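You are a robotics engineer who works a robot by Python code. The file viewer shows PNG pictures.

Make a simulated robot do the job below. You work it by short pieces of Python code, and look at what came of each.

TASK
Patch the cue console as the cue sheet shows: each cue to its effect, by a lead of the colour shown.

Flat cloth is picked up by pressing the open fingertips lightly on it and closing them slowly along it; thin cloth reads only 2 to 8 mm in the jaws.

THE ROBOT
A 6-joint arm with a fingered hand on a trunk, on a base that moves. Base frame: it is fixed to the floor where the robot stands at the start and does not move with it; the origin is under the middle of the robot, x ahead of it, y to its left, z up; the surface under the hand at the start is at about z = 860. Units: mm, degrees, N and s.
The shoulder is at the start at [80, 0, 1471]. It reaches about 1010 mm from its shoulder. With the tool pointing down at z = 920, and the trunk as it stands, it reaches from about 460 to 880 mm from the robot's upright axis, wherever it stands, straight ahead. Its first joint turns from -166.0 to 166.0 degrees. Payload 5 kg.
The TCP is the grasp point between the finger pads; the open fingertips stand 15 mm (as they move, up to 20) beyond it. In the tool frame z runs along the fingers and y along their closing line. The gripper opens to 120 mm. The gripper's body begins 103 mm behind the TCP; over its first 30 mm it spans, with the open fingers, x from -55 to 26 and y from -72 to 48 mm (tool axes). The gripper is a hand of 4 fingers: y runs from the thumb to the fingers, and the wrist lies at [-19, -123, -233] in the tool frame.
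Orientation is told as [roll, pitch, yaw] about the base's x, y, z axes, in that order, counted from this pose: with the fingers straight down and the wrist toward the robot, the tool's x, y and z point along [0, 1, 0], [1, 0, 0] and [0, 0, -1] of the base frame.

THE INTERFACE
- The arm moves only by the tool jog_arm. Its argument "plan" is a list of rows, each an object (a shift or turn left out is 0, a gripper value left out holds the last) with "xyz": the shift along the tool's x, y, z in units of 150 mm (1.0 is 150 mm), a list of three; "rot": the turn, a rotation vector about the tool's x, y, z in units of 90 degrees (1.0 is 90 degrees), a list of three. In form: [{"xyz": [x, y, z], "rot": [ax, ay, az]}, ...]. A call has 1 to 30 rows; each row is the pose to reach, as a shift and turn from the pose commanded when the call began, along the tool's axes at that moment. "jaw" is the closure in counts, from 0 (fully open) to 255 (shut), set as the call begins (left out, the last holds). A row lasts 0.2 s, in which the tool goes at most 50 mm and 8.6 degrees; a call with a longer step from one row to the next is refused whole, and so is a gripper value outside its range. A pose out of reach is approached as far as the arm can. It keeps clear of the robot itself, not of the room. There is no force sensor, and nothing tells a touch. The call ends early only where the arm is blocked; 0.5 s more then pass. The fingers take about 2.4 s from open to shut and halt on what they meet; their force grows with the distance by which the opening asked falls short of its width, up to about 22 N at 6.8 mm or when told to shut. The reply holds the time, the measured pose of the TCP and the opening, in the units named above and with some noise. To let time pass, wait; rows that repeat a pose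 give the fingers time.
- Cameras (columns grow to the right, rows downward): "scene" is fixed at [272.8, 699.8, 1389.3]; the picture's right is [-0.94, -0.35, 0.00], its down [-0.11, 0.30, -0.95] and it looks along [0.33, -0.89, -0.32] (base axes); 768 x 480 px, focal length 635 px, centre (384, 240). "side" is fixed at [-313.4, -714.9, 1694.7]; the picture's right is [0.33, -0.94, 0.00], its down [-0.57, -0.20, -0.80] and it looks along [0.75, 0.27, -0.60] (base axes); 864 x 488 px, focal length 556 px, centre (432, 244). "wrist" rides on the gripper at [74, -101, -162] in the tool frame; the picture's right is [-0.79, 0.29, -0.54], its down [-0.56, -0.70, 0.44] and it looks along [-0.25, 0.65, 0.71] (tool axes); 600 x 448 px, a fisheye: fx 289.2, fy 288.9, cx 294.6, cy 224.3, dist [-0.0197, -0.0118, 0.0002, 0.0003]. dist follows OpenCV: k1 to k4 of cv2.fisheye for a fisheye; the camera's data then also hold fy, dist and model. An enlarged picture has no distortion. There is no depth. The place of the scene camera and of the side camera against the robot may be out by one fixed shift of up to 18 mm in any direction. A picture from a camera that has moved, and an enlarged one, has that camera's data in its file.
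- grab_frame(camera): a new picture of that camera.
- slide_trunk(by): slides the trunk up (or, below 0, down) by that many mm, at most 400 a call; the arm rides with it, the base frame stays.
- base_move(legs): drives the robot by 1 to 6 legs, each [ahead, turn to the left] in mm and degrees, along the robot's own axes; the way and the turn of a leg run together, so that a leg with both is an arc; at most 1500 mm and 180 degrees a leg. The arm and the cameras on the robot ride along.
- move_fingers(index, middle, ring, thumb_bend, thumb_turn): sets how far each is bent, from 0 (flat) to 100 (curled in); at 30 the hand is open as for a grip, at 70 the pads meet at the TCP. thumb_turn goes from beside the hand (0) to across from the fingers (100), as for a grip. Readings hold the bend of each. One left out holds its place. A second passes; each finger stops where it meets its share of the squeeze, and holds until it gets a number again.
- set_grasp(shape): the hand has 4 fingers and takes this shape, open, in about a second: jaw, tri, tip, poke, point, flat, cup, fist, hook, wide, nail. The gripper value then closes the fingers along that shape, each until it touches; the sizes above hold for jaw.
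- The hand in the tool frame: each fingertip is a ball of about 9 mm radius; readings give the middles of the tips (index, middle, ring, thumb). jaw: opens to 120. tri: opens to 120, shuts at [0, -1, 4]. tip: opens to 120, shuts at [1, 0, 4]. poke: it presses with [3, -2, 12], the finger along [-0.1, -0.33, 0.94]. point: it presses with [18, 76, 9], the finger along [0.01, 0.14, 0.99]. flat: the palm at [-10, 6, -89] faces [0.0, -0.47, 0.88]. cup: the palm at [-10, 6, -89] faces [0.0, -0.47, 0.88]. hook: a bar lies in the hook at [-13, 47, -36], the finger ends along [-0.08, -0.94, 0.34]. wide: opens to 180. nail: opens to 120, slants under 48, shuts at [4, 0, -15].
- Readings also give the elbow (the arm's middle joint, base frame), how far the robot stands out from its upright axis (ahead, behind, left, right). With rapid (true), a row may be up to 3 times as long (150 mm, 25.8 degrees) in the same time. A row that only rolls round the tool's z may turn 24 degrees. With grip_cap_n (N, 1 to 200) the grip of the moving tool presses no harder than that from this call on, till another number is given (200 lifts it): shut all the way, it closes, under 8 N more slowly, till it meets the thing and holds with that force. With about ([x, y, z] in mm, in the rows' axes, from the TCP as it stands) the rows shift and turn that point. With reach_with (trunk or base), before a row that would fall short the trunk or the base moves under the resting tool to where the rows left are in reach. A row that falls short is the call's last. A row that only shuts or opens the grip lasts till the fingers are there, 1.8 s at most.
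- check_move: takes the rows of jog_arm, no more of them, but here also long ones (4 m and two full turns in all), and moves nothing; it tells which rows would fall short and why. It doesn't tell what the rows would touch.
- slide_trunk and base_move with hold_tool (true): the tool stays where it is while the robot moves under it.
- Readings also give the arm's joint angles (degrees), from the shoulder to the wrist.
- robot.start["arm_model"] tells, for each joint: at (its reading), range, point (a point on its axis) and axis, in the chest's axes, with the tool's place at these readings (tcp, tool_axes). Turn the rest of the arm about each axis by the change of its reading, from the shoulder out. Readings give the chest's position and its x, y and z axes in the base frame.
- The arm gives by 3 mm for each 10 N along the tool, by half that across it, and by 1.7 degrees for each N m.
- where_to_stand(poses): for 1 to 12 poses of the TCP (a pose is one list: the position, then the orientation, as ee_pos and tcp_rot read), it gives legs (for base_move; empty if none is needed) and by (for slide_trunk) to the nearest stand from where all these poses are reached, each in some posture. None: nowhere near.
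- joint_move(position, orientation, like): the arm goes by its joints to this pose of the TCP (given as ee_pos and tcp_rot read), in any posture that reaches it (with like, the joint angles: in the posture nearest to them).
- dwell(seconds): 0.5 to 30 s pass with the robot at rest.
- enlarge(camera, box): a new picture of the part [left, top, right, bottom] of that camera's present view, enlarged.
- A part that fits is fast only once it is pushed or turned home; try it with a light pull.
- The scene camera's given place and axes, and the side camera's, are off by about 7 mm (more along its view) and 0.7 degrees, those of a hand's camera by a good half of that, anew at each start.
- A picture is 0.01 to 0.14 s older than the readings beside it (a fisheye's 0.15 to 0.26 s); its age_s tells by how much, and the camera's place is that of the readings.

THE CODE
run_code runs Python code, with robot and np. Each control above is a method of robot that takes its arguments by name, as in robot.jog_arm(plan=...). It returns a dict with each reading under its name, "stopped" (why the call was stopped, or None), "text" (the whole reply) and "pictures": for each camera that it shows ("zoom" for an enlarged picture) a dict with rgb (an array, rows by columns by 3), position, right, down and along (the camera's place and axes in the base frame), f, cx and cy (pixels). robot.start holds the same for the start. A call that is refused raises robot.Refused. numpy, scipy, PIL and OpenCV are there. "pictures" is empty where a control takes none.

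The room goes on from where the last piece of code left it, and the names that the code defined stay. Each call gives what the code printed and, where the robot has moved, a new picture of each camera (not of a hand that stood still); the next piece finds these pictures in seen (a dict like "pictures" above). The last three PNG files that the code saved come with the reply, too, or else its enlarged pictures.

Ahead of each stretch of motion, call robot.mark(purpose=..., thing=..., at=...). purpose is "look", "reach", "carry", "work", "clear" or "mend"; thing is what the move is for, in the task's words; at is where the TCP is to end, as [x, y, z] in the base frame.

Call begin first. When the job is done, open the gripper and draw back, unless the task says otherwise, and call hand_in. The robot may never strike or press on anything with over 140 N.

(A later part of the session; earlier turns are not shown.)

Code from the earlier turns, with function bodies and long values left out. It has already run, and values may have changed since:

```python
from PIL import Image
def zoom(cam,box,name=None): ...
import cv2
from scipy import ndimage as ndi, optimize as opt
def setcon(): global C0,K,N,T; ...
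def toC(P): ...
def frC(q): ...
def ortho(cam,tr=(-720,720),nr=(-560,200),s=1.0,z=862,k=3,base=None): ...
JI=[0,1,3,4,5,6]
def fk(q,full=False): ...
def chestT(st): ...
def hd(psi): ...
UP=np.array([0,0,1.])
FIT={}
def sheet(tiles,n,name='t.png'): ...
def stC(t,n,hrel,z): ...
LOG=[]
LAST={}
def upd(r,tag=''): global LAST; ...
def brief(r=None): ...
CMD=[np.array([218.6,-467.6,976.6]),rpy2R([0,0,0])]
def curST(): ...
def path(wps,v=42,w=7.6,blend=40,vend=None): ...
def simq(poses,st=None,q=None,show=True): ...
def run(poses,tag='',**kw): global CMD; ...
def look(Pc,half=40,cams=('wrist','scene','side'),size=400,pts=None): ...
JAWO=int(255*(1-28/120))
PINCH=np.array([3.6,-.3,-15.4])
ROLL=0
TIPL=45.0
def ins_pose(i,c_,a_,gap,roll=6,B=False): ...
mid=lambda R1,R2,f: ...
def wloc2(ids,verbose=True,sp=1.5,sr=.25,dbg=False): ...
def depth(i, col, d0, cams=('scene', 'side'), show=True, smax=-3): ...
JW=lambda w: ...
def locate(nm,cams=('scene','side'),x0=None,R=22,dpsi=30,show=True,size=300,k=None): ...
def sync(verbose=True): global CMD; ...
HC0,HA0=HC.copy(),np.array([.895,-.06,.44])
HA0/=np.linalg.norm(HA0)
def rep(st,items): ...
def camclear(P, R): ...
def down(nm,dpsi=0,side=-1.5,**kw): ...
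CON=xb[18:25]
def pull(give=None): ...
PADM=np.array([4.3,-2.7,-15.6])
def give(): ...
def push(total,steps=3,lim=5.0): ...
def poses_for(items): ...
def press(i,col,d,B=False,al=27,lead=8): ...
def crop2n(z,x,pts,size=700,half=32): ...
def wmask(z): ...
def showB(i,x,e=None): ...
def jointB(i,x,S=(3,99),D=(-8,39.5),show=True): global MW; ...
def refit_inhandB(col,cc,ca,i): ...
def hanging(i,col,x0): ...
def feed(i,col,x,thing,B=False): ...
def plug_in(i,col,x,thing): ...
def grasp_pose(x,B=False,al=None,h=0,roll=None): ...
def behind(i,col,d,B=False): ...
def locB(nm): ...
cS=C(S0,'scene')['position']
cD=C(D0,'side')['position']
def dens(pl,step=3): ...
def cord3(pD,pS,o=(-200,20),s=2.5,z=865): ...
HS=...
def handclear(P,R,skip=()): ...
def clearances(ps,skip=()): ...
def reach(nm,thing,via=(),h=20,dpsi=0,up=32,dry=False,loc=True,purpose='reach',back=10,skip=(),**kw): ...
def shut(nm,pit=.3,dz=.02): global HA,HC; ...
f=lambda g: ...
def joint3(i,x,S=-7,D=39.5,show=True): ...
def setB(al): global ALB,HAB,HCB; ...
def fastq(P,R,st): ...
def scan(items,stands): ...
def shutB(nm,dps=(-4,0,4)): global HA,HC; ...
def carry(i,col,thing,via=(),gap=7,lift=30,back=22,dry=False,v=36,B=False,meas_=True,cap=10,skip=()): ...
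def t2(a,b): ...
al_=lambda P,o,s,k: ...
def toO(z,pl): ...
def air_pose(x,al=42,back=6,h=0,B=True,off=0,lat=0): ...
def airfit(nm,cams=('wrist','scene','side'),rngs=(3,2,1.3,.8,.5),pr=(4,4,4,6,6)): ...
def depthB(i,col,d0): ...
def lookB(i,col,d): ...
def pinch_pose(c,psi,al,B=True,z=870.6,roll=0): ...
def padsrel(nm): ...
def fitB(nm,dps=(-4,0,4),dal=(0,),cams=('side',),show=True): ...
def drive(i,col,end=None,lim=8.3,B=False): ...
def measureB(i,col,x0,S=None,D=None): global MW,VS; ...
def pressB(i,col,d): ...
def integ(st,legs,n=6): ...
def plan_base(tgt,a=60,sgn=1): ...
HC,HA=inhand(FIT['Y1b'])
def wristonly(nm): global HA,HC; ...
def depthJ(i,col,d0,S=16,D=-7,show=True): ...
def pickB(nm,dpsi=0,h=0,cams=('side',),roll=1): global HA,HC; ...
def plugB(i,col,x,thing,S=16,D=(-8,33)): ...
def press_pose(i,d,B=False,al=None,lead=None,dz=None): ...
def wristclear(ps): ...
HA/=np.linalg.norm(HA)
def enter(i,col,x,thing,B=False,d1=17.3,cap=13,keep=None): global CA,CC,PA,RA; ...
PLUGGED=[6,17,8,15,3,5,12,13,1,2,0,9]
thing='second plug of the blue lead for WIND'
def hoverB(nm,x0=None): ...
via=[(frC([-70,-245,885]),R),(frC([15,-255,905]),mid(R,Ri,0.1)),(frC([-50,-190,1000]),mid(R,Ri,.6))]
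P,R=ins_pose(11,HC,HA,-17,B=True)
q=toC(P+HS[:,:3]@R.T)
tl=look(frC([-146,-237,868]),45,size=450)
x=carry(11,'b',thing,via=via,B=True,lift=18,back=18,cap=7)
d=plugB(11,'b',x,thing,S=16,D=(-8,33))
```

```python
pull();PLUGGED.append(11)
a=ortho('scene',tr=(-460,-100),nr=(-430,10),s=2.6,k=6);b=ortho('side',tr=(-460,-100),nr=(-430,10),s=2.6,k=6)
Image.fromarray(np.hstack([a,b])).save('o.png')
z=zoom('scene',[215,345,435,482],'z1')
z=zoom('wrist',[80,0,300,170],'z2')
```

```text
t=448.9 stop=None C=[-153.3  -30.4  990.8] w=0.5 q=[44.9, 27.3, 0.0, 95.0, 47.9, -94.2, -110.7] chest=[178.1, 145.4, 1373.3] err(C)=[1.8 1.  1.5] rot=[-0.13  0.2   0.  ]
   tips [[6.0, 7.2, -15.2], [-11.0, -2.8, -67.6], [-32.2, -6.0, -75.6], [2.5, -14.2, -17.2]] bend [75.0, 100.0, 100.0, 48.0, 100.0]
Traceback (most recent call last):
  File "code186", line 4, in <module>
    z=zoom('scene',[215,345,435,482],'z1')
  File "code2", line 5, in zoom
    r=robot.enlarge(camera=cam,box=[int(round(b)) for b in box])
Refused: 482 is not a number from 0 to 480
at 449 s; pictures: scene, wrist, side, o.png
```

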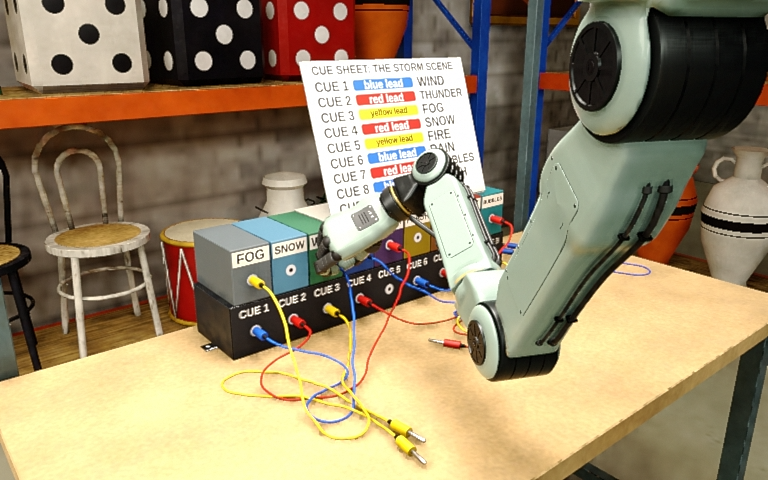

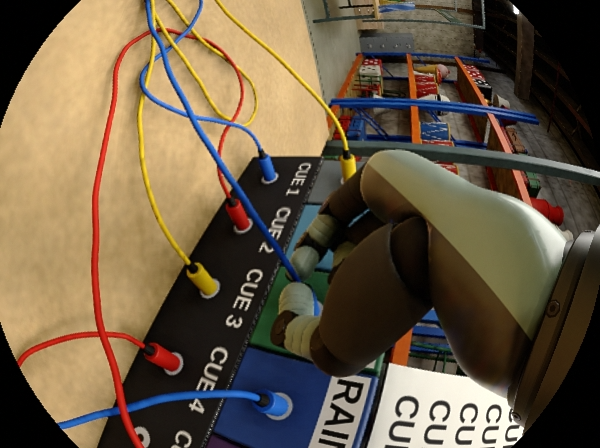

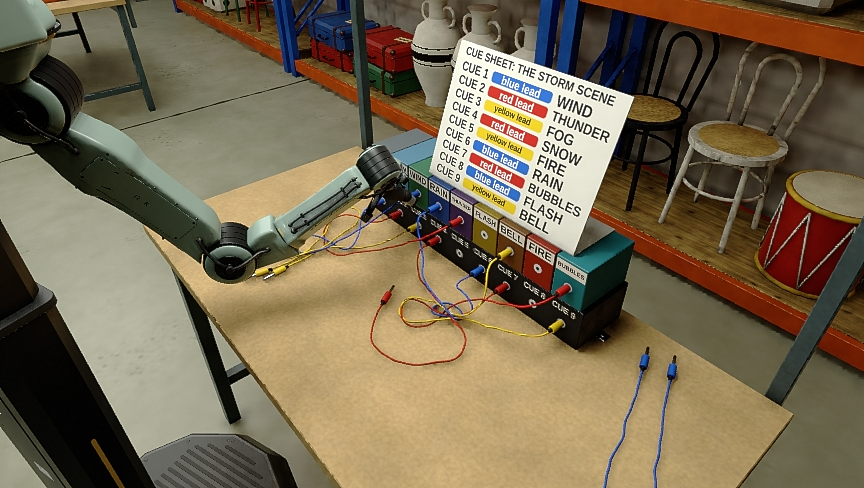

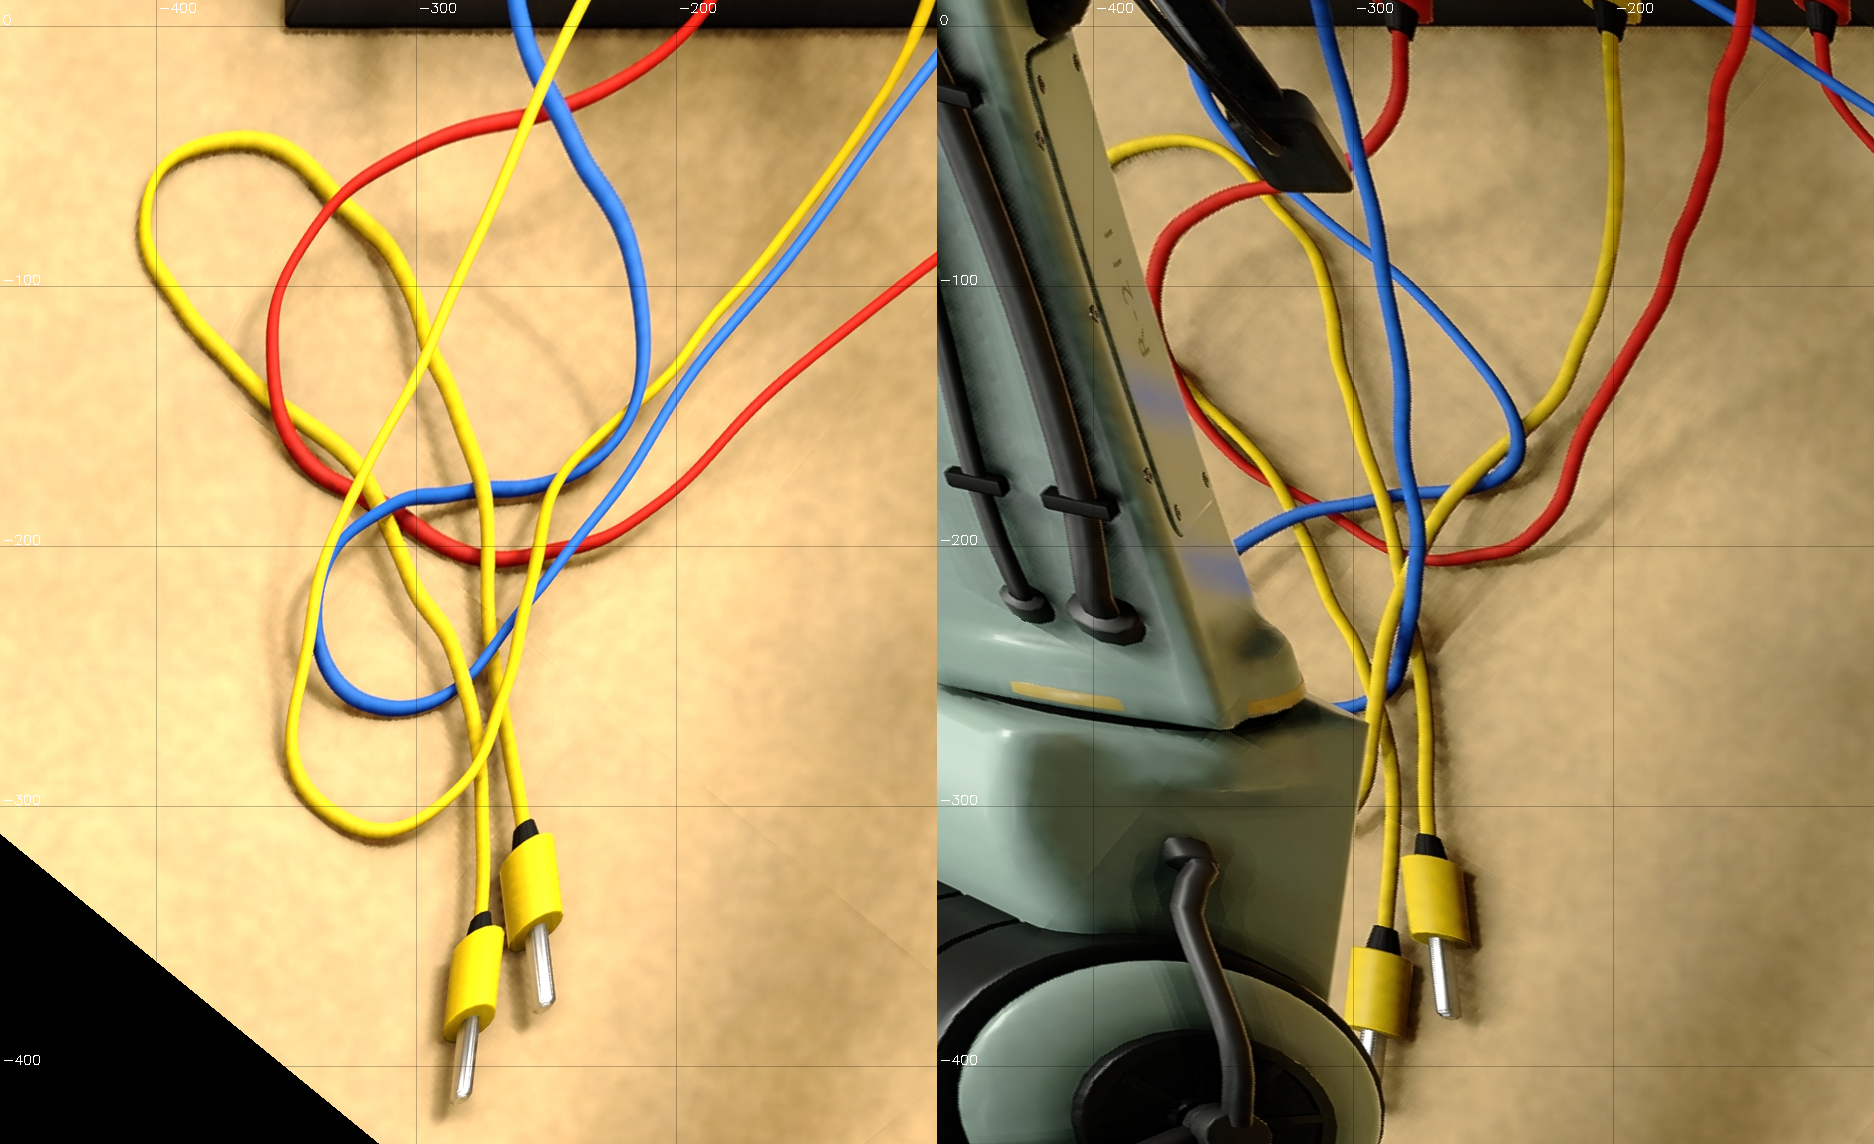

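```python
tl=locate('Y2a',x0=(-257,-328,172),R=10,dpsi=12,show=False)+locate('Y2b',x0=(-277,-366,184),R=10,dpsi=12,show=False)
tl+=locate('R2b',R=10,dpsi=12,show=False)+locate('B3a',R=10,dpsi=12,show=False)+locate('B3b',R=10,dpsi=12,show=False)
sheet(tl,5)
print({k:LAST[k] for k in LAST if 'stand' in k or 'out' in k or 'foot' in k})
```

```text
Y2a ('scene', 'side') [-261.29 -339.51  867.56] psi 173.0 score 1.13 n [66, 54] moved 9.9
Y2b ('scene', 'side') [-283.27 -374.37  867.57] psi 186.4 score 1.14 n [76, 46] moved 11.1
R2b ('scene', 'side') [ -20.96 -202.38  867.64] psi -29.6 score 1.39 n [67, 49] moved 0.2
B3a ('scene', 'side') [459.18  73.7  867.73] psi -22.5 score 1.07 n [50, 67] moved 0.2
B3b ('scene', 'side') [506.91  93.4  867.78] psi -22.6 score 1.00 n [41, 67] moved 0.5
{"joints allow a turn about the tool's z of": [240.0, -40.0], 'stands out': [661.0, 296.0, 338.0, 438.0]}
at 449 s; pictures: t.png
```

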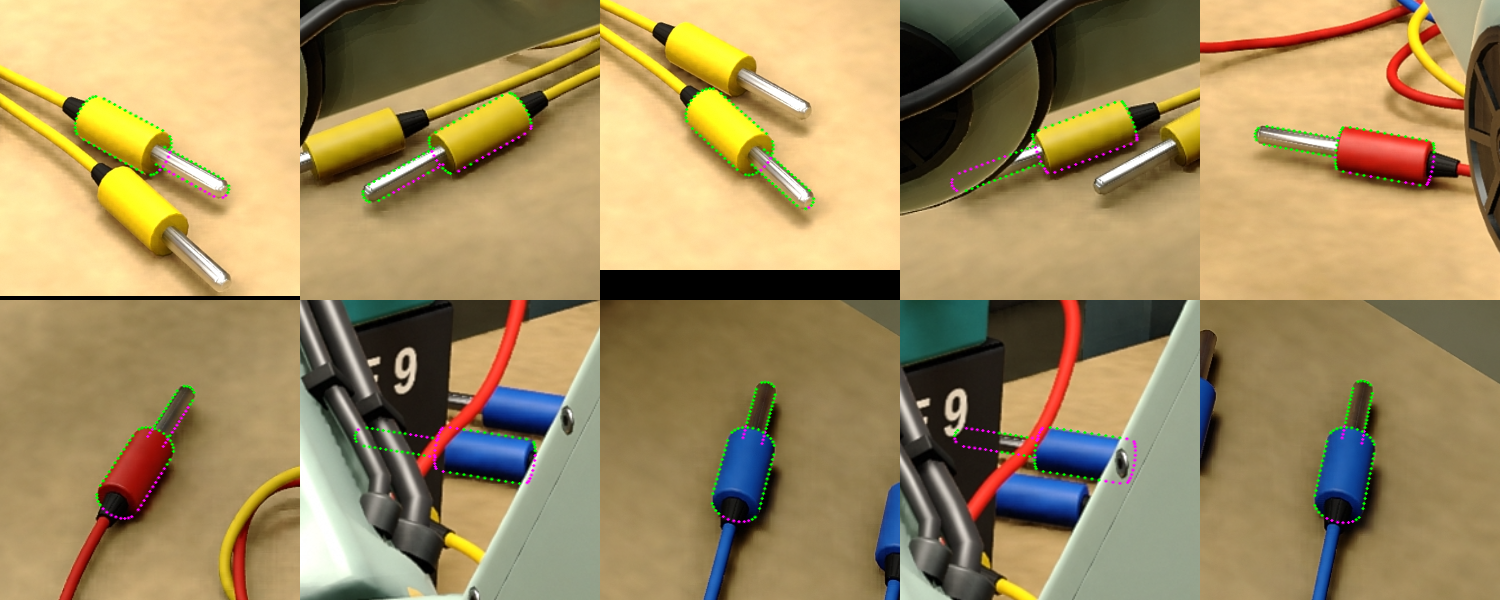

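```python
print(robot.start['arm_model']['range'])
items=['Y2a','Y2b',4,'B3a',7,'B3b',14,16,'R2b',10]
scan(items,[(t,-740,h,z) for t in(100,130,160) for h in(0,) for z in(1373,1420)])
rep(stC(130,-740,0,1373),items)
rep(stC(130,-740,15,1373),items)
```

```text
[[-164.0, 164.0], [-66.0, 124.0], [0.0, 0.0], [2.0, 147.0], [-164.0, 164.0], [-115.0, 115.0], [-172.0, 172.0]]
                                Y2a       Y2b         4       B3a         7       B3b        14        16       R2b        10
(100, -740, 0, 1373)        82/-106    94/-97    81/-99    45/-44    90/-89        --   95/-107   99/-101   116/-85   55/-108
(100, -740, 0, 1420)        75/-100    88/-92    75/-94    31/-33    84/-83        --   91/-102    95/-95   109/-79   49/-103
(130, -740, 0, 1373)        79/-103    91/-94   78/-100    51/-47    90/-91    30/-37   93/-108   99/-102   114/-88   46/-106
(130, -740, 0, 1420)         71/-98    84/-89    72/-94    39/-38    84/-84        --   90/-103    95/-97   107/-82   39/-100
(160, -740, 0, 1373)        75/-100    87/-92   75/-101    56/-50    90/-92    39/-42   91/-109   98/-104   111/-90   34/-102
(160, -740, 0, 1420)         67/-95    80/-86    68/-95    45/-41    84/-86    11/-24   87/-104    95/-98   104/-84    20/-93
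   Y2a: [-32, 24, 79, 46, -103, -45] elbow [  25. -491. 1016.]
   Y2b: [-35, 15, 92, 44, -95, -30] elbow [  46. -541.  991.]
   4: [-24, 30, 79, -40, -101, 118] elbow [  33. -446. 1038.]
   B3a: [25, 40, 52, -11, -48, 56] elbow [ 251. -397. 1084.]
   7: [-1, 22, 91, -33, -91, 97] elbow [ 127. -470. 1011.]
   B3b: [28, 51, 30, -10, -37, 54] elbow [ 288. -359. 1145.]
   14: [-17, 31, 94, -40, -109, 102] elbow [  59. -430. 1042.]
   16: [-1, 28, 99, -34, -103, 89] elbow [ 127. -437. 1030.]
   R2b: [-34, -3, 114, -39, -88, 97] elbow [ 119. -643.  965.]
   10: [-42, 55, 47, -40, -106, 135] elbow [-107. -395. 1171.]

   Y2a: [-15, 22, 81, 46, -105, -46] elbow [  14. -497. 1012.]
   Y2b: [-18, 14, 93, 44, -97, -32] elbow [  35. -547.  988.]
   4: [-7, 29, 80, -39, -100, 116] elbow [  22. -450. 1035.]
   B3a: [41, 42, 47, -10, -45, 55] elbow [ 243. -391. 1098.]
   7: [16, 23, 90, -32, -90, 95] elbow [ 114. -470. 1012.]
   B3b: --
   14: [0, 30, 95, -40, -108, 100] elbow [  48. -433. 1041.]
   16: [16, 28, 99, -33, -101, 88] elbow [ 115. -438. 1032.]
   R2b: [-16, -4, 116, -38, -87, 94] elbow [ 103. -653.  964.]
   10: [-25, 52, 52, -40, -108, 132] elbow [-115. -399. 1155.]
at 449 s; pictures: none, as the robot has not moved
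```

```python
print(robot.start['stands out'] if 'stands out' in robot.start else None, toC(np.r_[curST()[:2],0]),curST()[2]-CON[3])
Pg,Rg=grasp_pose(FIT['Y2a']);R=CMD[1]
for sg in(1,-1):
    legs,tr=plan_base((140,-740,0),a=60,sgn=sg)
    for hp,f in(([-200,-230,1010],.3),([-200,-230,1010],.6),([-220,-260,990],.5)):
        Ph,Rh=frC(hp),mid(R,Rg,f)
        Q,e=simq(path([(CMD[0]-35*N+UP*8,R),(Ph,Rh)]),show=False);q=Q[-1];QQ=[];E=[];EL=[]
        for s in tr:
            Q2,e2=simq([(Ph,Rh)],st=s,q=q,show=False);q=Q2[-1];QQ.append(q);E.append(e2);cp,cR=chestT(s);EL.append(toC(cR@fk(q,True)[2][2]+cp)[2])
        QQ=np.array(QQ);print(sg,hp,f,'err %.1f %.1f'%(e,max(E)),QQ.min(0)[JI].round(0),QQ.max(0)[JI].round(0),'elbow z',round(min(EL)))
```

```text
[311.0, 296.0, 338.0, 537.0] [-244.87 -735.6     0.  ] 19.787451692949016
legs [[60.0, 60.0], [-471.6, 0.0], [60.0, -79.8]] max n -699.0 headings 0 80
1 [-200, -230, 1010] 0.3 err 68.4 81.6 [ -33.   19.  105.   19. -115.  -96.] [ 116.   29.  123.   55. -100.  -55.] elbow z 1001
1 [-200, -230, 1010] 0.6 err 152.0 163.6 [ -27.   30.   86.   34. -115.  -88.] [ 112.   40.  108.   55. -110.  -47.] elbow z 1039
1 [-220, -260, 990] 0.5 err 124.5 140.2 [ -32.   21.   96.   27. -115.  -89.] [ 113.   32.  119.   55. -106.  -47.] elbow z 1007
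legs [[-60.0, 81.0], [-301.8, 0.0], [-60.0, -100.8]] max n -706.0 headings 0 101
-1 [-200, -230, 1010] 0.3 err 68.4 63.5 [ -32.   17.  103.   19. -115.  -92.] [ 122.   30.  125.   52. -103.  -55.] elbow z 995
-1 [-200, -230, 1010] 0.6 err 152.0 145.0 [ -27.   27.   83.   34. -115.  -85.] [ 119.   41.  110.   53. -114.  -47.] elbow z 1028
-1 [-220, -260, 990] 0.5 err 124.5 119.3 [ -32.   20.   97.   27. -115.  -85.] [ 119.   32.  118.   52. -108.  -47.] elbow z 1003
at 449 s; pictures: none, as the robot has not moved
```

```python
st=curST();g=stC(155,-740,10,st[3])
f=lambda p:[[-70,p[0]],[p[1],0],[0,g[2]-st[2]-p[0]]]
s_=opt.least_squares(lambda p:np.array(integ(st,f(p))[-1][:2])-g[:2],[70,-300]);legs=[[round(float(u),1),round(float(v),1)] for u,v in f(s_.x)];tr=integ(st,legs)
print(legs,[toC([s[0],s[1],0])[:2].round().tolist() for s in tr[::3]])
scan(items,[(155,-740,10,1373)])
for hp,ff in(([-150,-130,1010],0),([-150,-150,1010],0),([-170,-170,1010],0),([-170,-150,1010],.1)):
    Ph,Rh=frC(hp),mid(R,Rg,ff)
    Q,e=simq(path([(CMD[0]-35*N+UP*8,R),(Ph,Rh)]),show=False);q=Q[-1];QQ=[];E=[];EL=[]
    for s in tr:
        Q2,e2=simq([(Ph,Rh)],st=s,q=q,show=False);q=Q2[-1];QQ.append(q);E.append(e2);cp,cR=chestT(s);EL.append(toC(cR@fk(q,True)[2][2]+cp)[2])
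    QQ=np.array(QQ);print(hp,ff,'err %.1f %.1f'%(e,max(E)),QQ.min(0)[JI].round(0),QQ.max(0)[JI].round(0),'elbow z',round(min(EL)))
for l in LOG:
    if 'base' in str(l[0]): print(l[0],l[1].get('text','')[:300])
```

```text
[[-70.0, 75.3], [-346.4, 0.0], [0.0, -85.1]] [[-240.0, -746.0], [-213.0, -768.0], [-133.0, -766.0], [40.0, -750.0], [155.0, -740.0], [155.0, -740.0]]
                                Y2a       Y2b         4       B3a         7       B3b        14        16       R2b        10
(155, -740, 10, 1373)       77/-102    90/-93   77/-100    53/-48    90/-91    33/-38   92/-109   98/-103   113/-89   42/-105
[-150, -130, 1010] 0 err 0.0 0.0 [ -16.   16.   93.   13. -103. -110.] [120.  30. 118.  52. -81. -71.] elbow z 991
[-150, -150, 1010] 0 err 0.0 0.0 [ -17.   13.   97.   12. -105. -109.] [120.  28. 121.  53. -82. -70.] elbow z 986
[-170, -170, 1010] 0 err 0.0 0.0 [ -21.   12.  103.    9. -105. -107.] [119.  25. 123.  53. -82. -67.] elbow z 984
[-170, -150, 1010] 0.1 err 0.0 0.0 [ -18.   18.   95.   15. -110. -103.] [118.  31. 117.  50. -88. -66.] elbow z 999
base
at 449 s; pictures: none, as the robot has not moved
```

```python
P,R=CMD;Ph,Rh=frC([-170,-150,1025]),mid(R,Rg,.1)
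ps=[(P,R)]+path([(P+UP*24-N*22,R),(Ph,Rh)],v=42,blend=20)
Q,e=simq(ps);clearances(ps[2:],skip=(11,));q=Q[-1];E=[]
for s in tr:
    Q2,e2=simq([(Ph,Rh)],st=s,q=q,show=False);q=Q2[-1];E.append((e2,q[5]))
print(np.max(E,0),np.min(E,0));assert e<1 and np.max(E,0)[0]<1
robot.mark(purpose='clear',thing='blue lead in WIND',at=Ph.round().tolist())
run(ps,'clear',jaw=JAWO)
o,tl=depth(11,'b',29,show=False)
assert o['side']>28
robot.mark(purpose='reach',thing='first plug of the yellow lead for cue 5',at=Ph.round().tolist())
r=upd(robot.base_move(legs=legs,hold_tool=True),'base');sync();brief(r);print(r['stopped'],toC(np.r_[curST()[:2],0]),curST()[2]-CON[3])
sheet(tl,2)
```

```text
rows 6 maxerr 0.0 qmin [  45.   21.   96.   48. -112. -111.] qmax [ 49.  27. 117.  51. -94. -98.] maxstep 6 elbow [-186. -503. 1006.]
hand-console 53 (row 0) hand-plugs 46 (row 0) cam 236 / 264
[  0.02 -89.89] [   0.  -111.2]
t=451.2 stop=None C=[-170.8 -150.4 1025.6] w=28.6 q=[48.6, 20.6, 0.0, 116.9, 51.3, -112.3, -97.7] chest=[177.7, 145.6, 1373.3] err(C)=[-0.8 -0.4  0.6] rot=[-0.03 -0.1   0.18]
   tips [[4.1, 23.0, -14.7], [-11.4, -3.4, -54.4], [-33.7, -9.4, -66.4], [2.8, -24.2, -16.8]] bend [71.0, 93.0, 95.0, 48.0, 100.0]
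scene depth 29.8 tilt [0.97 0.63] n 20 44
side depth 29.6 tilt [-0.33 -0.48] n 18 41
sync n 56 res 0.48 dP [1.8  0.28 0.42] dR [-0.1   0.08  0.35] vs meas [ 0.8  -0.46 -0.38]
t=481.6 stop=None C=[-169.  -149.3 1025.8] w=28.6 q=[-17.0, 19.8, 0.0, 118.2, 15.1, -91.7, -65.6] chest=[-23.1, -198.2, 1372.7] err(C)=[-0.8  0.5  0.4] rot=[-0.06  0.03  0.16]
   tips [[4.1, 23.0, -14.7], [-11.4, -3.4, -54.4], [-33.7, -9.4, -66.4], [2.3, -24.2, -16.6]] bend [71.0, 93.0, 95.0, 48.0, 100.0]
None [ 153.3  -737.44    0.  ] 10.487451692949016
at 482 s; pictures: scene, wrist, side, t.png
```

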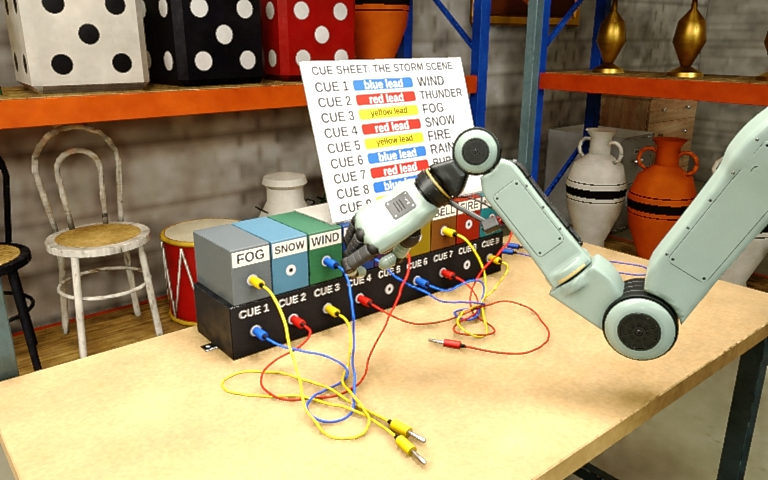

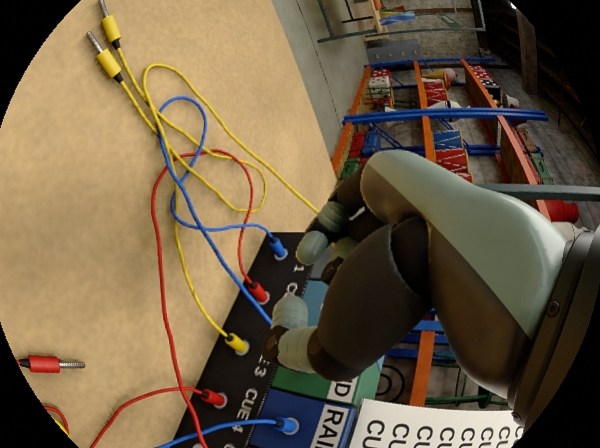

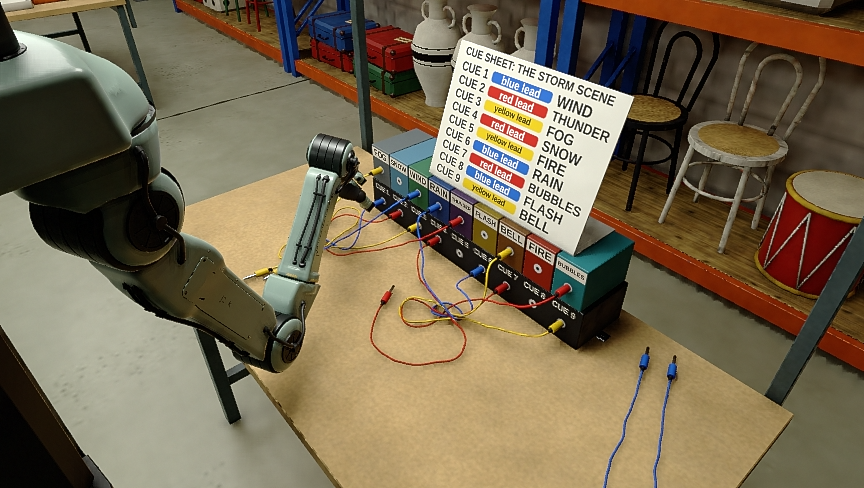

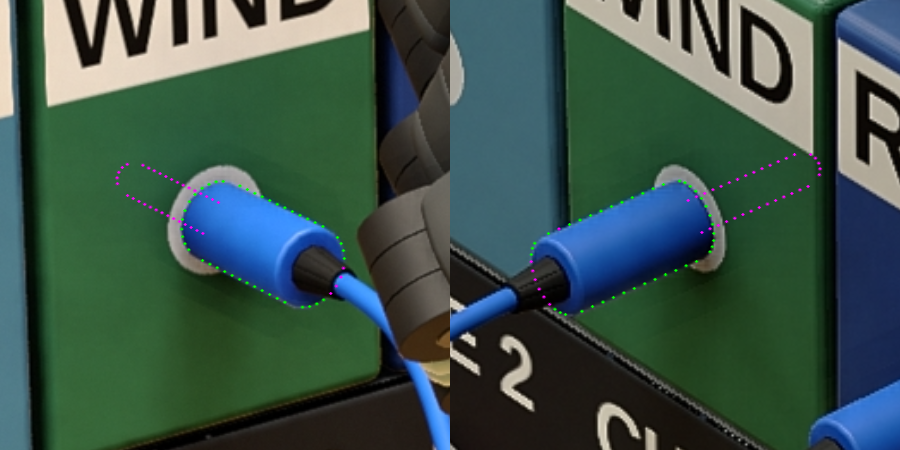

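```python
base,dW,obs=wloc2([0,1,2,3,12])
a=ortho('side',tr=(-280,320),nr=(-330,170),s=1.6,k=6);b=ortho('scene',tr=(-280,320),nr=(-330,170),s=1.6,k=6)
Image.fromarray(np.hstack([a,b])).save('o.png')
```

```text
wloc [2, 3, 12] [ 1.27 -0.25  0.34  0.08 -0.01 -0.1 ] rms 0.49
at 482 s; pictures: o.png
```

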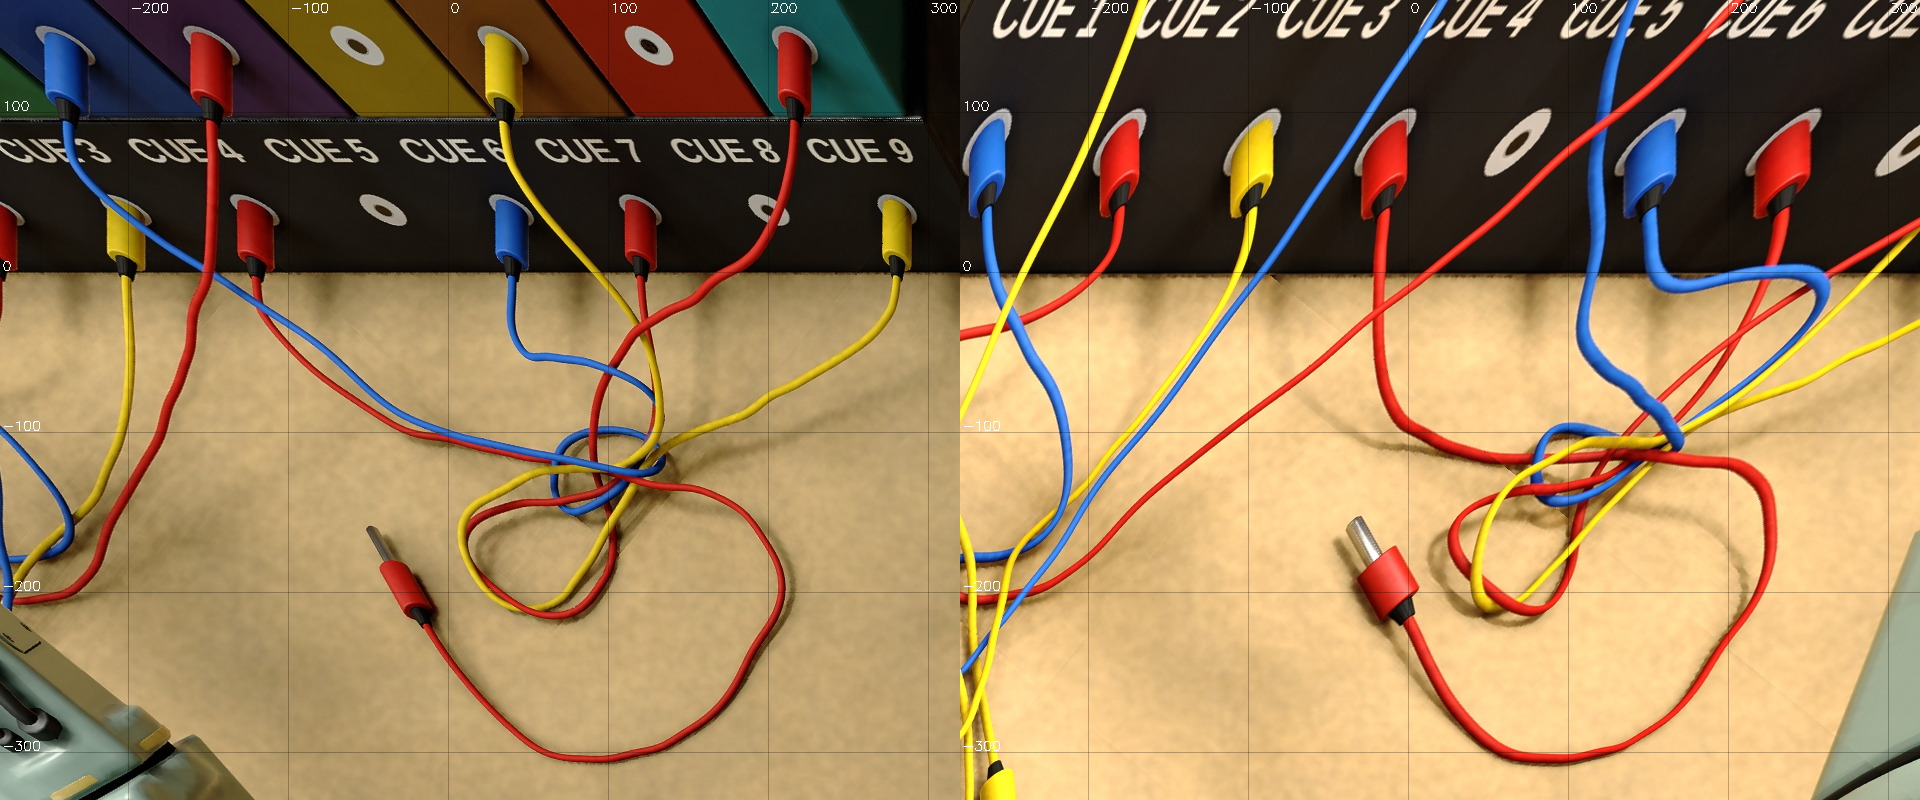

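```python
def opx(q,c,o=(-280,170),s=1.6,z=862):
    c=toC(c);q=np.array(q,float);p=c+(q-c)*(z-c[2])/(q[2]-c[2]);return ((p[0]-o[0])*s,(o[1]-p[1])*s)
p0=opx([-76,-40,1000],cS);print(p0,opx([-76,-40,1000],cD))
sc=lambda L:[(x-960,y) for x,y in L]
cB,_=cord3([(67,120),(72,160),(100,195),(150,230),(210,272),(270,312),(330,355),(385,405),(430,428),(500,447),(560,457),(630,470),(660,462)],
 [p0,(p0[0]-8,p0[1]+50)]+sc([(1625,0),(1608,80),(1600,170),(1595,250),(1583,320),(1590,355),(1630,385),(1665,415),(1680,440)]),o=(-280,170),s=1.6,z=862)
p0=opx([0,-40,1000],cS)
cR_,_=cord3([(213,120),(212,200),(208,275),(195,320),(187,370),(168,410),(157,460),(130,500),(105,560),(85,590),(40,601)],
 [p0,(p0[0]-15,p0[1]+50)]+sc([(1745,0),(1700,50),(1600,125),(1500,212),(1400,298),(1300,375),(1200,460),(1130,515),(1080,565),(1030,595),(980,601)]),o=(-280,170),s=1.6,z=862)
```

```text
(np.float64(714.1810411007355), np.float64(-154.48068242848933)) (np.float64(66.74922717169157), np.float64(122.71696843256251))
0 [ -76.  -43. 1000.    0.]
25 [-73. -65. 992.   0.]
50 [-59. -75. 974.   0.]
75 [-41. -86. 960.   0.]
100 [-23. -96. 947.   0.]
125 [  -5. -108.  935.    0.]
150 [  11. -124.  922.    0.]
175 [  32. -133.  912.    0.]
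200 [  55. -139.  907.    0.]
225 [  80. -140.  902.    0.]
250 [ 104. -141.  895.    0.]
275 [ 127. -140.  885.    1.]
L 293.2140934955448
0 [  -0.  -42. 1000.    0.]
25 [ -5. -66. 995.   0.]
50 [-18. -84. 983.   0.]
75 [-35. -95. 970.   0.]
100 [ -55. -101.  956.    0.]
125 [ -73. -112.  942.    0.]
150 [ -92. -123.  931.    0.]
175 [-112. -133.  920.    0.]
200 [-131. -139.  905.    0.]
225 [-151. -152.  895.    0.]
250 [-172. -164.  888.    0.]
275 [-191. -174.  877.    0.]
300 [-209. -190.  869.    0.]
325 [-231. -201.  862.    1.]
350 [-254. -205.  861.    1.]
L 357.9677810520263
at 482 s; pictures: none, as the robot has not moved
```

```python
tl=locate('Y2a',R=6,dpsi=8,show=False)+locate('Y2b',R=6,dpsi=8,show=False)
print(ROLL,PINCH,HC0,HA0)
for al in(27,25,23):
  for dp in(0,8):
    x=FIT['Y2a'].copy();x[3]+=dp
    P,R=grasp_pose(x,al=al);q=toC(P+HS[:,:3]@R.T);b=q[:,2]-HS[:,3]
    hc=R.T@(FIT['Y2a'][:3]-P);ha=R.T@hd(x[3])
    print(al,dp,[(int(k),q[k,:2].round().tolist(),round(b[k])) for k in np.argsort(b)[:4]],handclear(*ins_pose(4,hc,ha,-17)),camclear(P,R))
print(handclear(*press_pose(4,33)))
a=ortho('side',tr=(-380,-200),nr=(-430,-230),s=4,k=6,z=864);b=ortho('scene',tr=(-380,-200),nr=(-430,-230),s=4,k=6,z=864)
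P,R=grasp_pose(FIT['Y2a']);q=toC(P+HS[:,:3]@R.T)
for im in(a,b):
    for k in np.argsort(q[:,2]-HS[:,3])[:5]: cv2.circle(im,(int((q[k,0]+380)*4),int((-230-q[k,1])*4)),int(HS[k,3]*4),(0,255,0),1)
Image.fromarray(np.hstack([a,b])).save('o.png')
```

```text
Y2a ('scene', 'side') [-261.33 -339.59  867.6 ] psi 172.8 score 0.70 n [67, 31] moved 0.1
Y2b ('scene', 'side') [-283.28 -374.37  867.57] psi 186.3 score 1.18 n [75, 60] moved 0.0
0 [  3.6  -0.3 -15.4] [ 4.38 -3.31 -9.77] [ 0.9  -0.06  0.44]
27 0 [(7, [-303.0, -300.0], 856), (11, [-215.0, -329.0], 859), (0, [-285.0, -339.0], 861), (10, [-238.0, -332.0], 862)] (np.float64(21.4), np.float64(-2.9)) (np.float64(296.9), 99)
27 8 [(7, [-297.0, -295.0], 856), (11, [-214.0, -336.0], 859), (0, [-285.0, -336.0], 861), (10, [-238.0, -335.0], 862)] (np.float64(21.4), np.float64(-2.9)) (np.float64(314.0), 99)
25 0 [(7, [-303.0, -300.0], 858), (11, [-215.0, -329.0], 859), (0, [-285.0, -339.0], 861), (10, [-238.0, -332.0], 862)] (np.float64(21.4), np.float64(-2.8)) (np.float64(303.1), 99)
25 8 [(7, [-297.0, -295.0], 858), (11, [-214.0, -336.0], 859), (0, [-285.0, -336.0], 861), (10, [-238.0, -335.0], 862)] (np.float64(21.4), np.float64(-2.8)) (np.float64(320.2), 99)
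23 0 [(11, [-215.0, -329.0], 859), (7, [-303.0, -300.0], 859), (0, [-285.0, -339.0], 861), (10, [-238.0, -332.0], 862)] (np.float64(21.3), np.float64(-2.6)) (np.float64(309.3), 99)
23 8 [(11, [-214.0, -336.0], 859), (7, [-297.0, -295.0], 859), (0, [-285.0, -336.0], 861), (10, [-238.0, -335.0], 862)] (np.float64(21.3), np.float64(-2.6)) (np.float64(326.5), 99)
(np.float64(21.6), np.float64(5.3))
at 482 s; pictures: o.png
```

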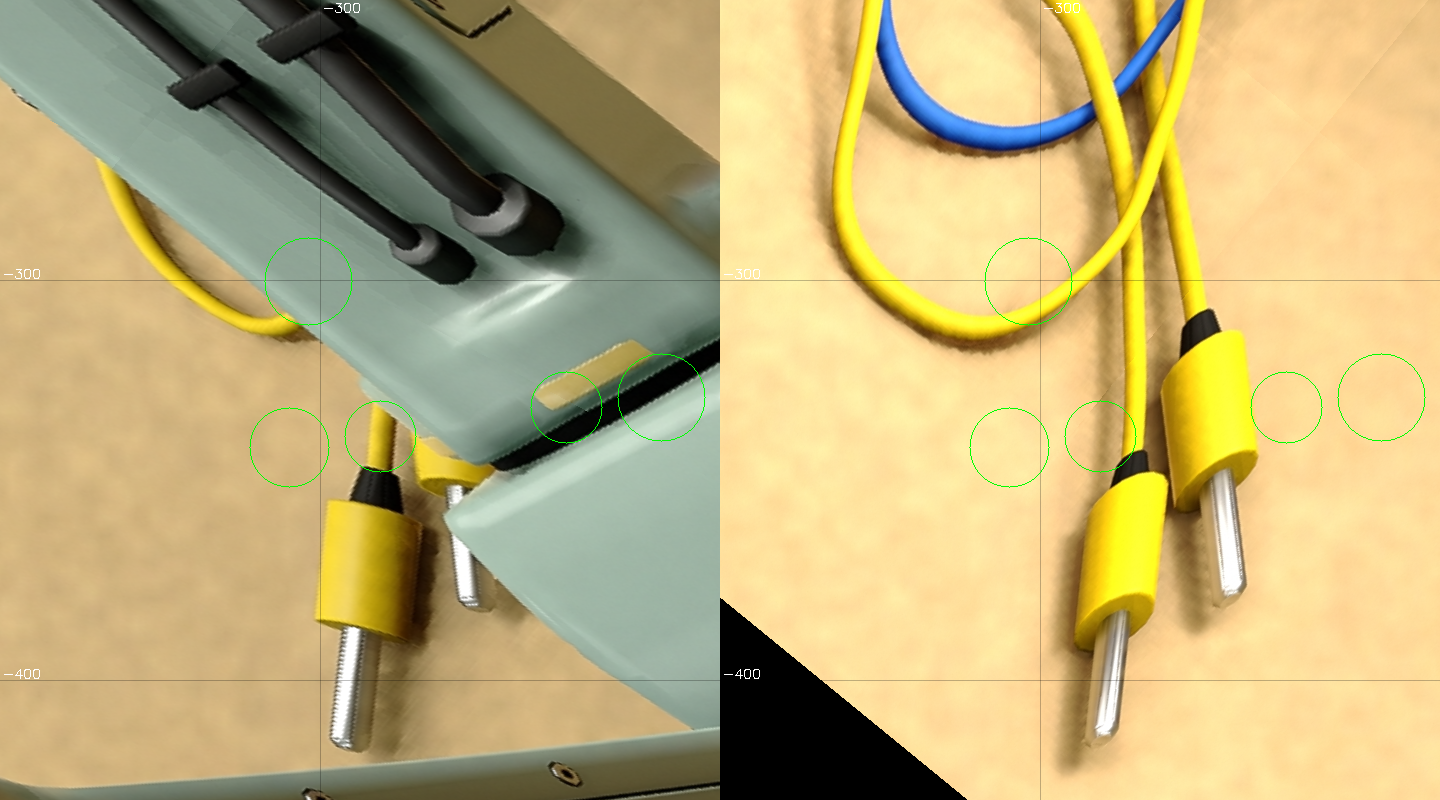

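```python
def who(P,R):
    q=toC(P+HS[:,:3]@R.T);o=[]
    for i in PLUGGED:
        k=toC(K[i]);d=q-k;d[:,1]=d[:,1]-np.clip(d[:,1],-38,0);dd=np.linalg.norm(d,axis=1)-HS[:,3]-7.5;o.append((round(float(dd.min()),1),i,int(dd.argmin())))
    return sorted(o)[:3]
for al in(27,24,22):
    x=FIT['Y2a'];P,R=grasp_pose(x,al=al);hc=R.T@(x[:3]-P);ha=R.T@hd(x[3])
    print(al,[who(*ins_pose(4,hc,ha,g)) for g in(-10,-17)])
print(who(*press_pose(4,33)),HS.round(0)[:4])
Pg,Rg=grasp_pose(FIT['Y2a'],al=24);R=CMD[1]
via=[(frC([-235,-280,985]),mid(R,Rg,.6))]
ps=reach('Y2a','',via=via,up=0,back=30,al=24,dry=True)
print([toC(p[0]).round().tolist() for p in ps],wristclear(ps))
```

```text
27 [[(-1.5, 5, 2), (11.4, 3, 11), (28.7, 13, 14)], [(-2.9, 5, 2), (11.3, 3, 11), (22.6, 13, 14)]]
24 [[(-1.6, 5, 2), (11.4, 3, 11), (24.5, 13, 14)], [(-2.7, 5, 2), (11.4, 3, 11), (18.5, 13, 14)]]
22 [[(-1.7, 5, 2), (11.4, 3, 11), (21.7, 13, 14)], [(-2.6, 5, 2), (11.4, 3, 11), (15.8, 13, 14)]]
[(5.3, 5, 2), (12.2, 3, 11), (24.8, 12, 14)] [[  4.  23. -15.   9.]
 [  5.  46. -17.  10.]
 [  6.  65. -33.  11.]
 [  8.  38. -78.  13.]]
rows 13 maxerr 0.0 qmin [ -23.   18.   81.   14. -110.  -66.] qmax [-17.  25. 122.  45. -92. -40.] maxstep 7 elbow [  60. -514.  998.]
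hand-console 168 (row 0) hand-plugs 99 (row 0) cam 306 / 99
[[-168.0, -150.0, 1025.0], [-168.0, -166.0, 1025.0], [-177.0, -193.0, 1020.0], [-190.0, -213.0, 1012.0], [-204.0, -234.0, 1004.0], [-218.0, -254.0, 995.0], [-231.0, -275.0, 986.0], [-241.0, -294.0, 965.0], [-249.0, -312.0, 939.0], [-258.0, -330.0, 913.0], [-262.0, -339.0, 888.0], [-262.0, -339.0, 875.0]] 213
at 482 s; pictures: none, as the robot has not moved
```

```python
thing='first plug of the yellow lead for cue 5'
J0=JAWO;JAWO=JW(22)
tl=reach('Y2a',thing,via=via,up=0,back=30,al=24);JAWO=J0
print(LAST['gripper_width']);sheet(tl+look(FIT['Y2a'][:3],50,cams=('scene','side'),size=400),3)
```

```text
rows 13 maxerr 0.0 qmin [ -23.   18.   81.   14. -110.  -66.] qmax [-17.  25. 122.  45. -92. -40.] maxstep 7 elbow [  60. -514.  998.]
hand-console 168 (row 0) hand-plugs 99 (row 0) cam 306 / 99
t=484.8 stop=None C=[-263.4 -336.   875.2] w=22.3 q=[-22.7, 24.0, 0.0, 82.9, 45.0, -104.1, -43.4] chest=[-22.7, -198.6, 1372.7] err(C)=[-1.7  2.7  0.4] rot=[ 0.13  0.3  -0.3 ]
   tips [[3.8, 20.9, -14.0], [-12.3, -3.6, -55.3], [-33.1, -7.0, -64.4], [2.7, -20.5, -16.4]] bend [72.0, 93.0, 95.0, 48.0, 100.0]
Y2a ('wrist',) [-259.66 -340.58  867.5 ] psi 173.1 score 0.86 n [58] moved 1.9
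22.3
at 485 s; pictures: scene, wrist, side, t.png
```

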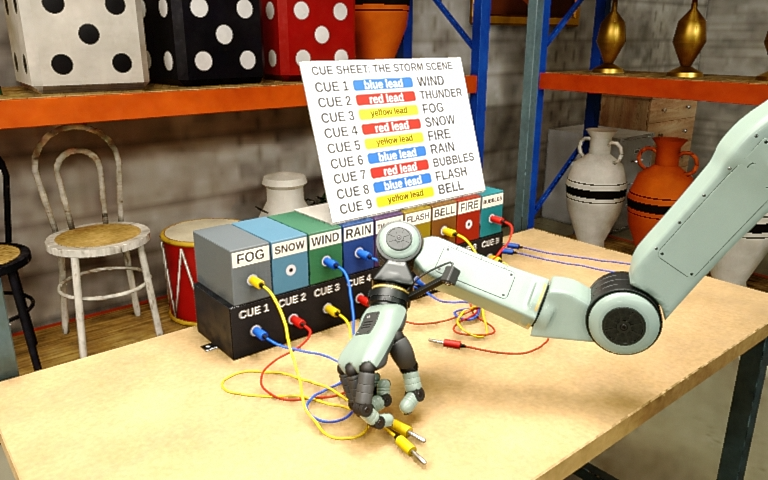

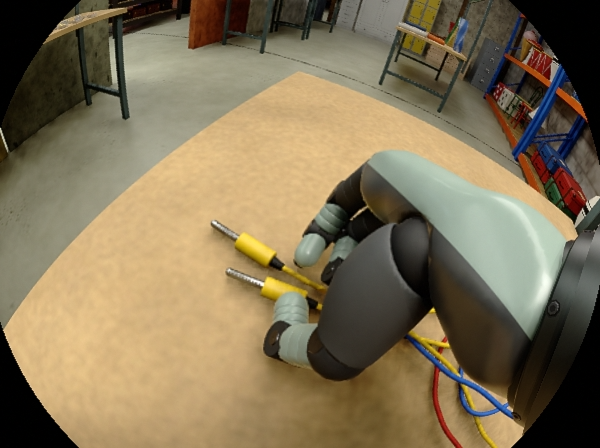

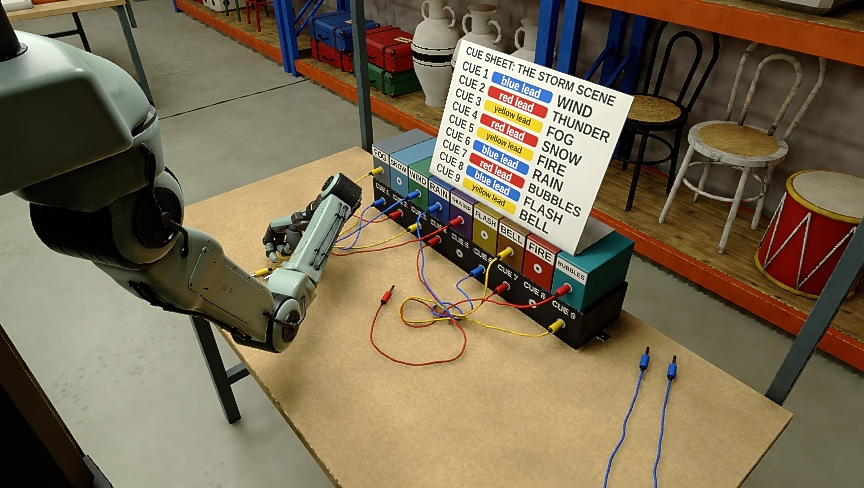

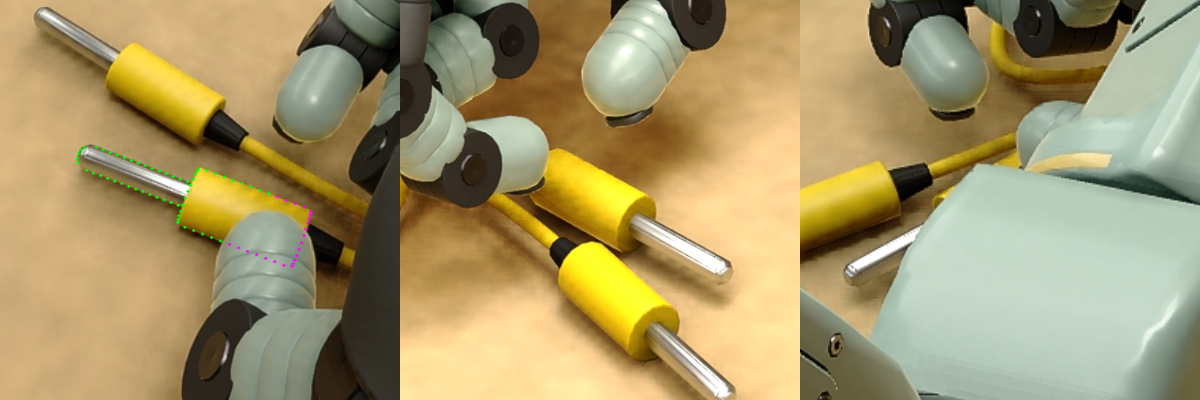

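```python
h=down('Y2a',side=-3,al=24);tl=[]
if h<875: tl=[shut('Y2a')]
sheet(tl+look(FIT['Y2a'][:3],45,size=400),4)
```

```text
rows 4 maxerr 0.0 qmin [ -23.   22.   82.   44. -104.  -45.] qmax [ -22.   23.   84.   45. -102.  -43.] maxstep 1 elbow [  35. -499. 1011.]
t=486.3 stop=None C=[-259.1 -339.2  856.9] w=22.8 q=[-22.4, 22.6, 0.0, 82.1, 44.6, -102.2, -45.0] chest=[-23.4, -198.5, 1372.8] err(C)=[-1.5  1.9  2.1] rot=[-0.24  0.1   0.05]
   tips [[4.0, 20.6, -14.5], [-12.3, -3.6, -55.3], [-33.1, -7.0, -64.4], [2.7, -20.5, -16.4]] bend [72.0, 93.0, 95.0, 48.0, 100.0]
pads along,lat,z [[-3.6, 19.8, 871.8], [-5.5, -21.3, 872.9]]
t=487.9 stop=None C=[-258.7 -340.1  856.5] w=9.0 q=[-22.4, 22.6, 0.0, 82.1, 44.5, -102.2, -45.0] chest=[-22.9, -198.4, 1372.7] err(C)=[-1.1  1.   1.7] rot=[-0.15  0.1   0.09]
   tips [[5.4, 11.6, -14.9], [-10.7, -5.2, -60.9], [-32.6, -7.8, -71.4], [3.7, -15.9, -17.7]] bend [74.0, 96.0, 98.0, 48.0, 100.0]
in hand [  4.47  -1.73 -10.05] [ 0.91 -0.06  0.41] n 57 [-257.   -339.83  867.5 ] [169.99  -0.05]
at 488 s; pictures: scene, wrist, side, t.png
```

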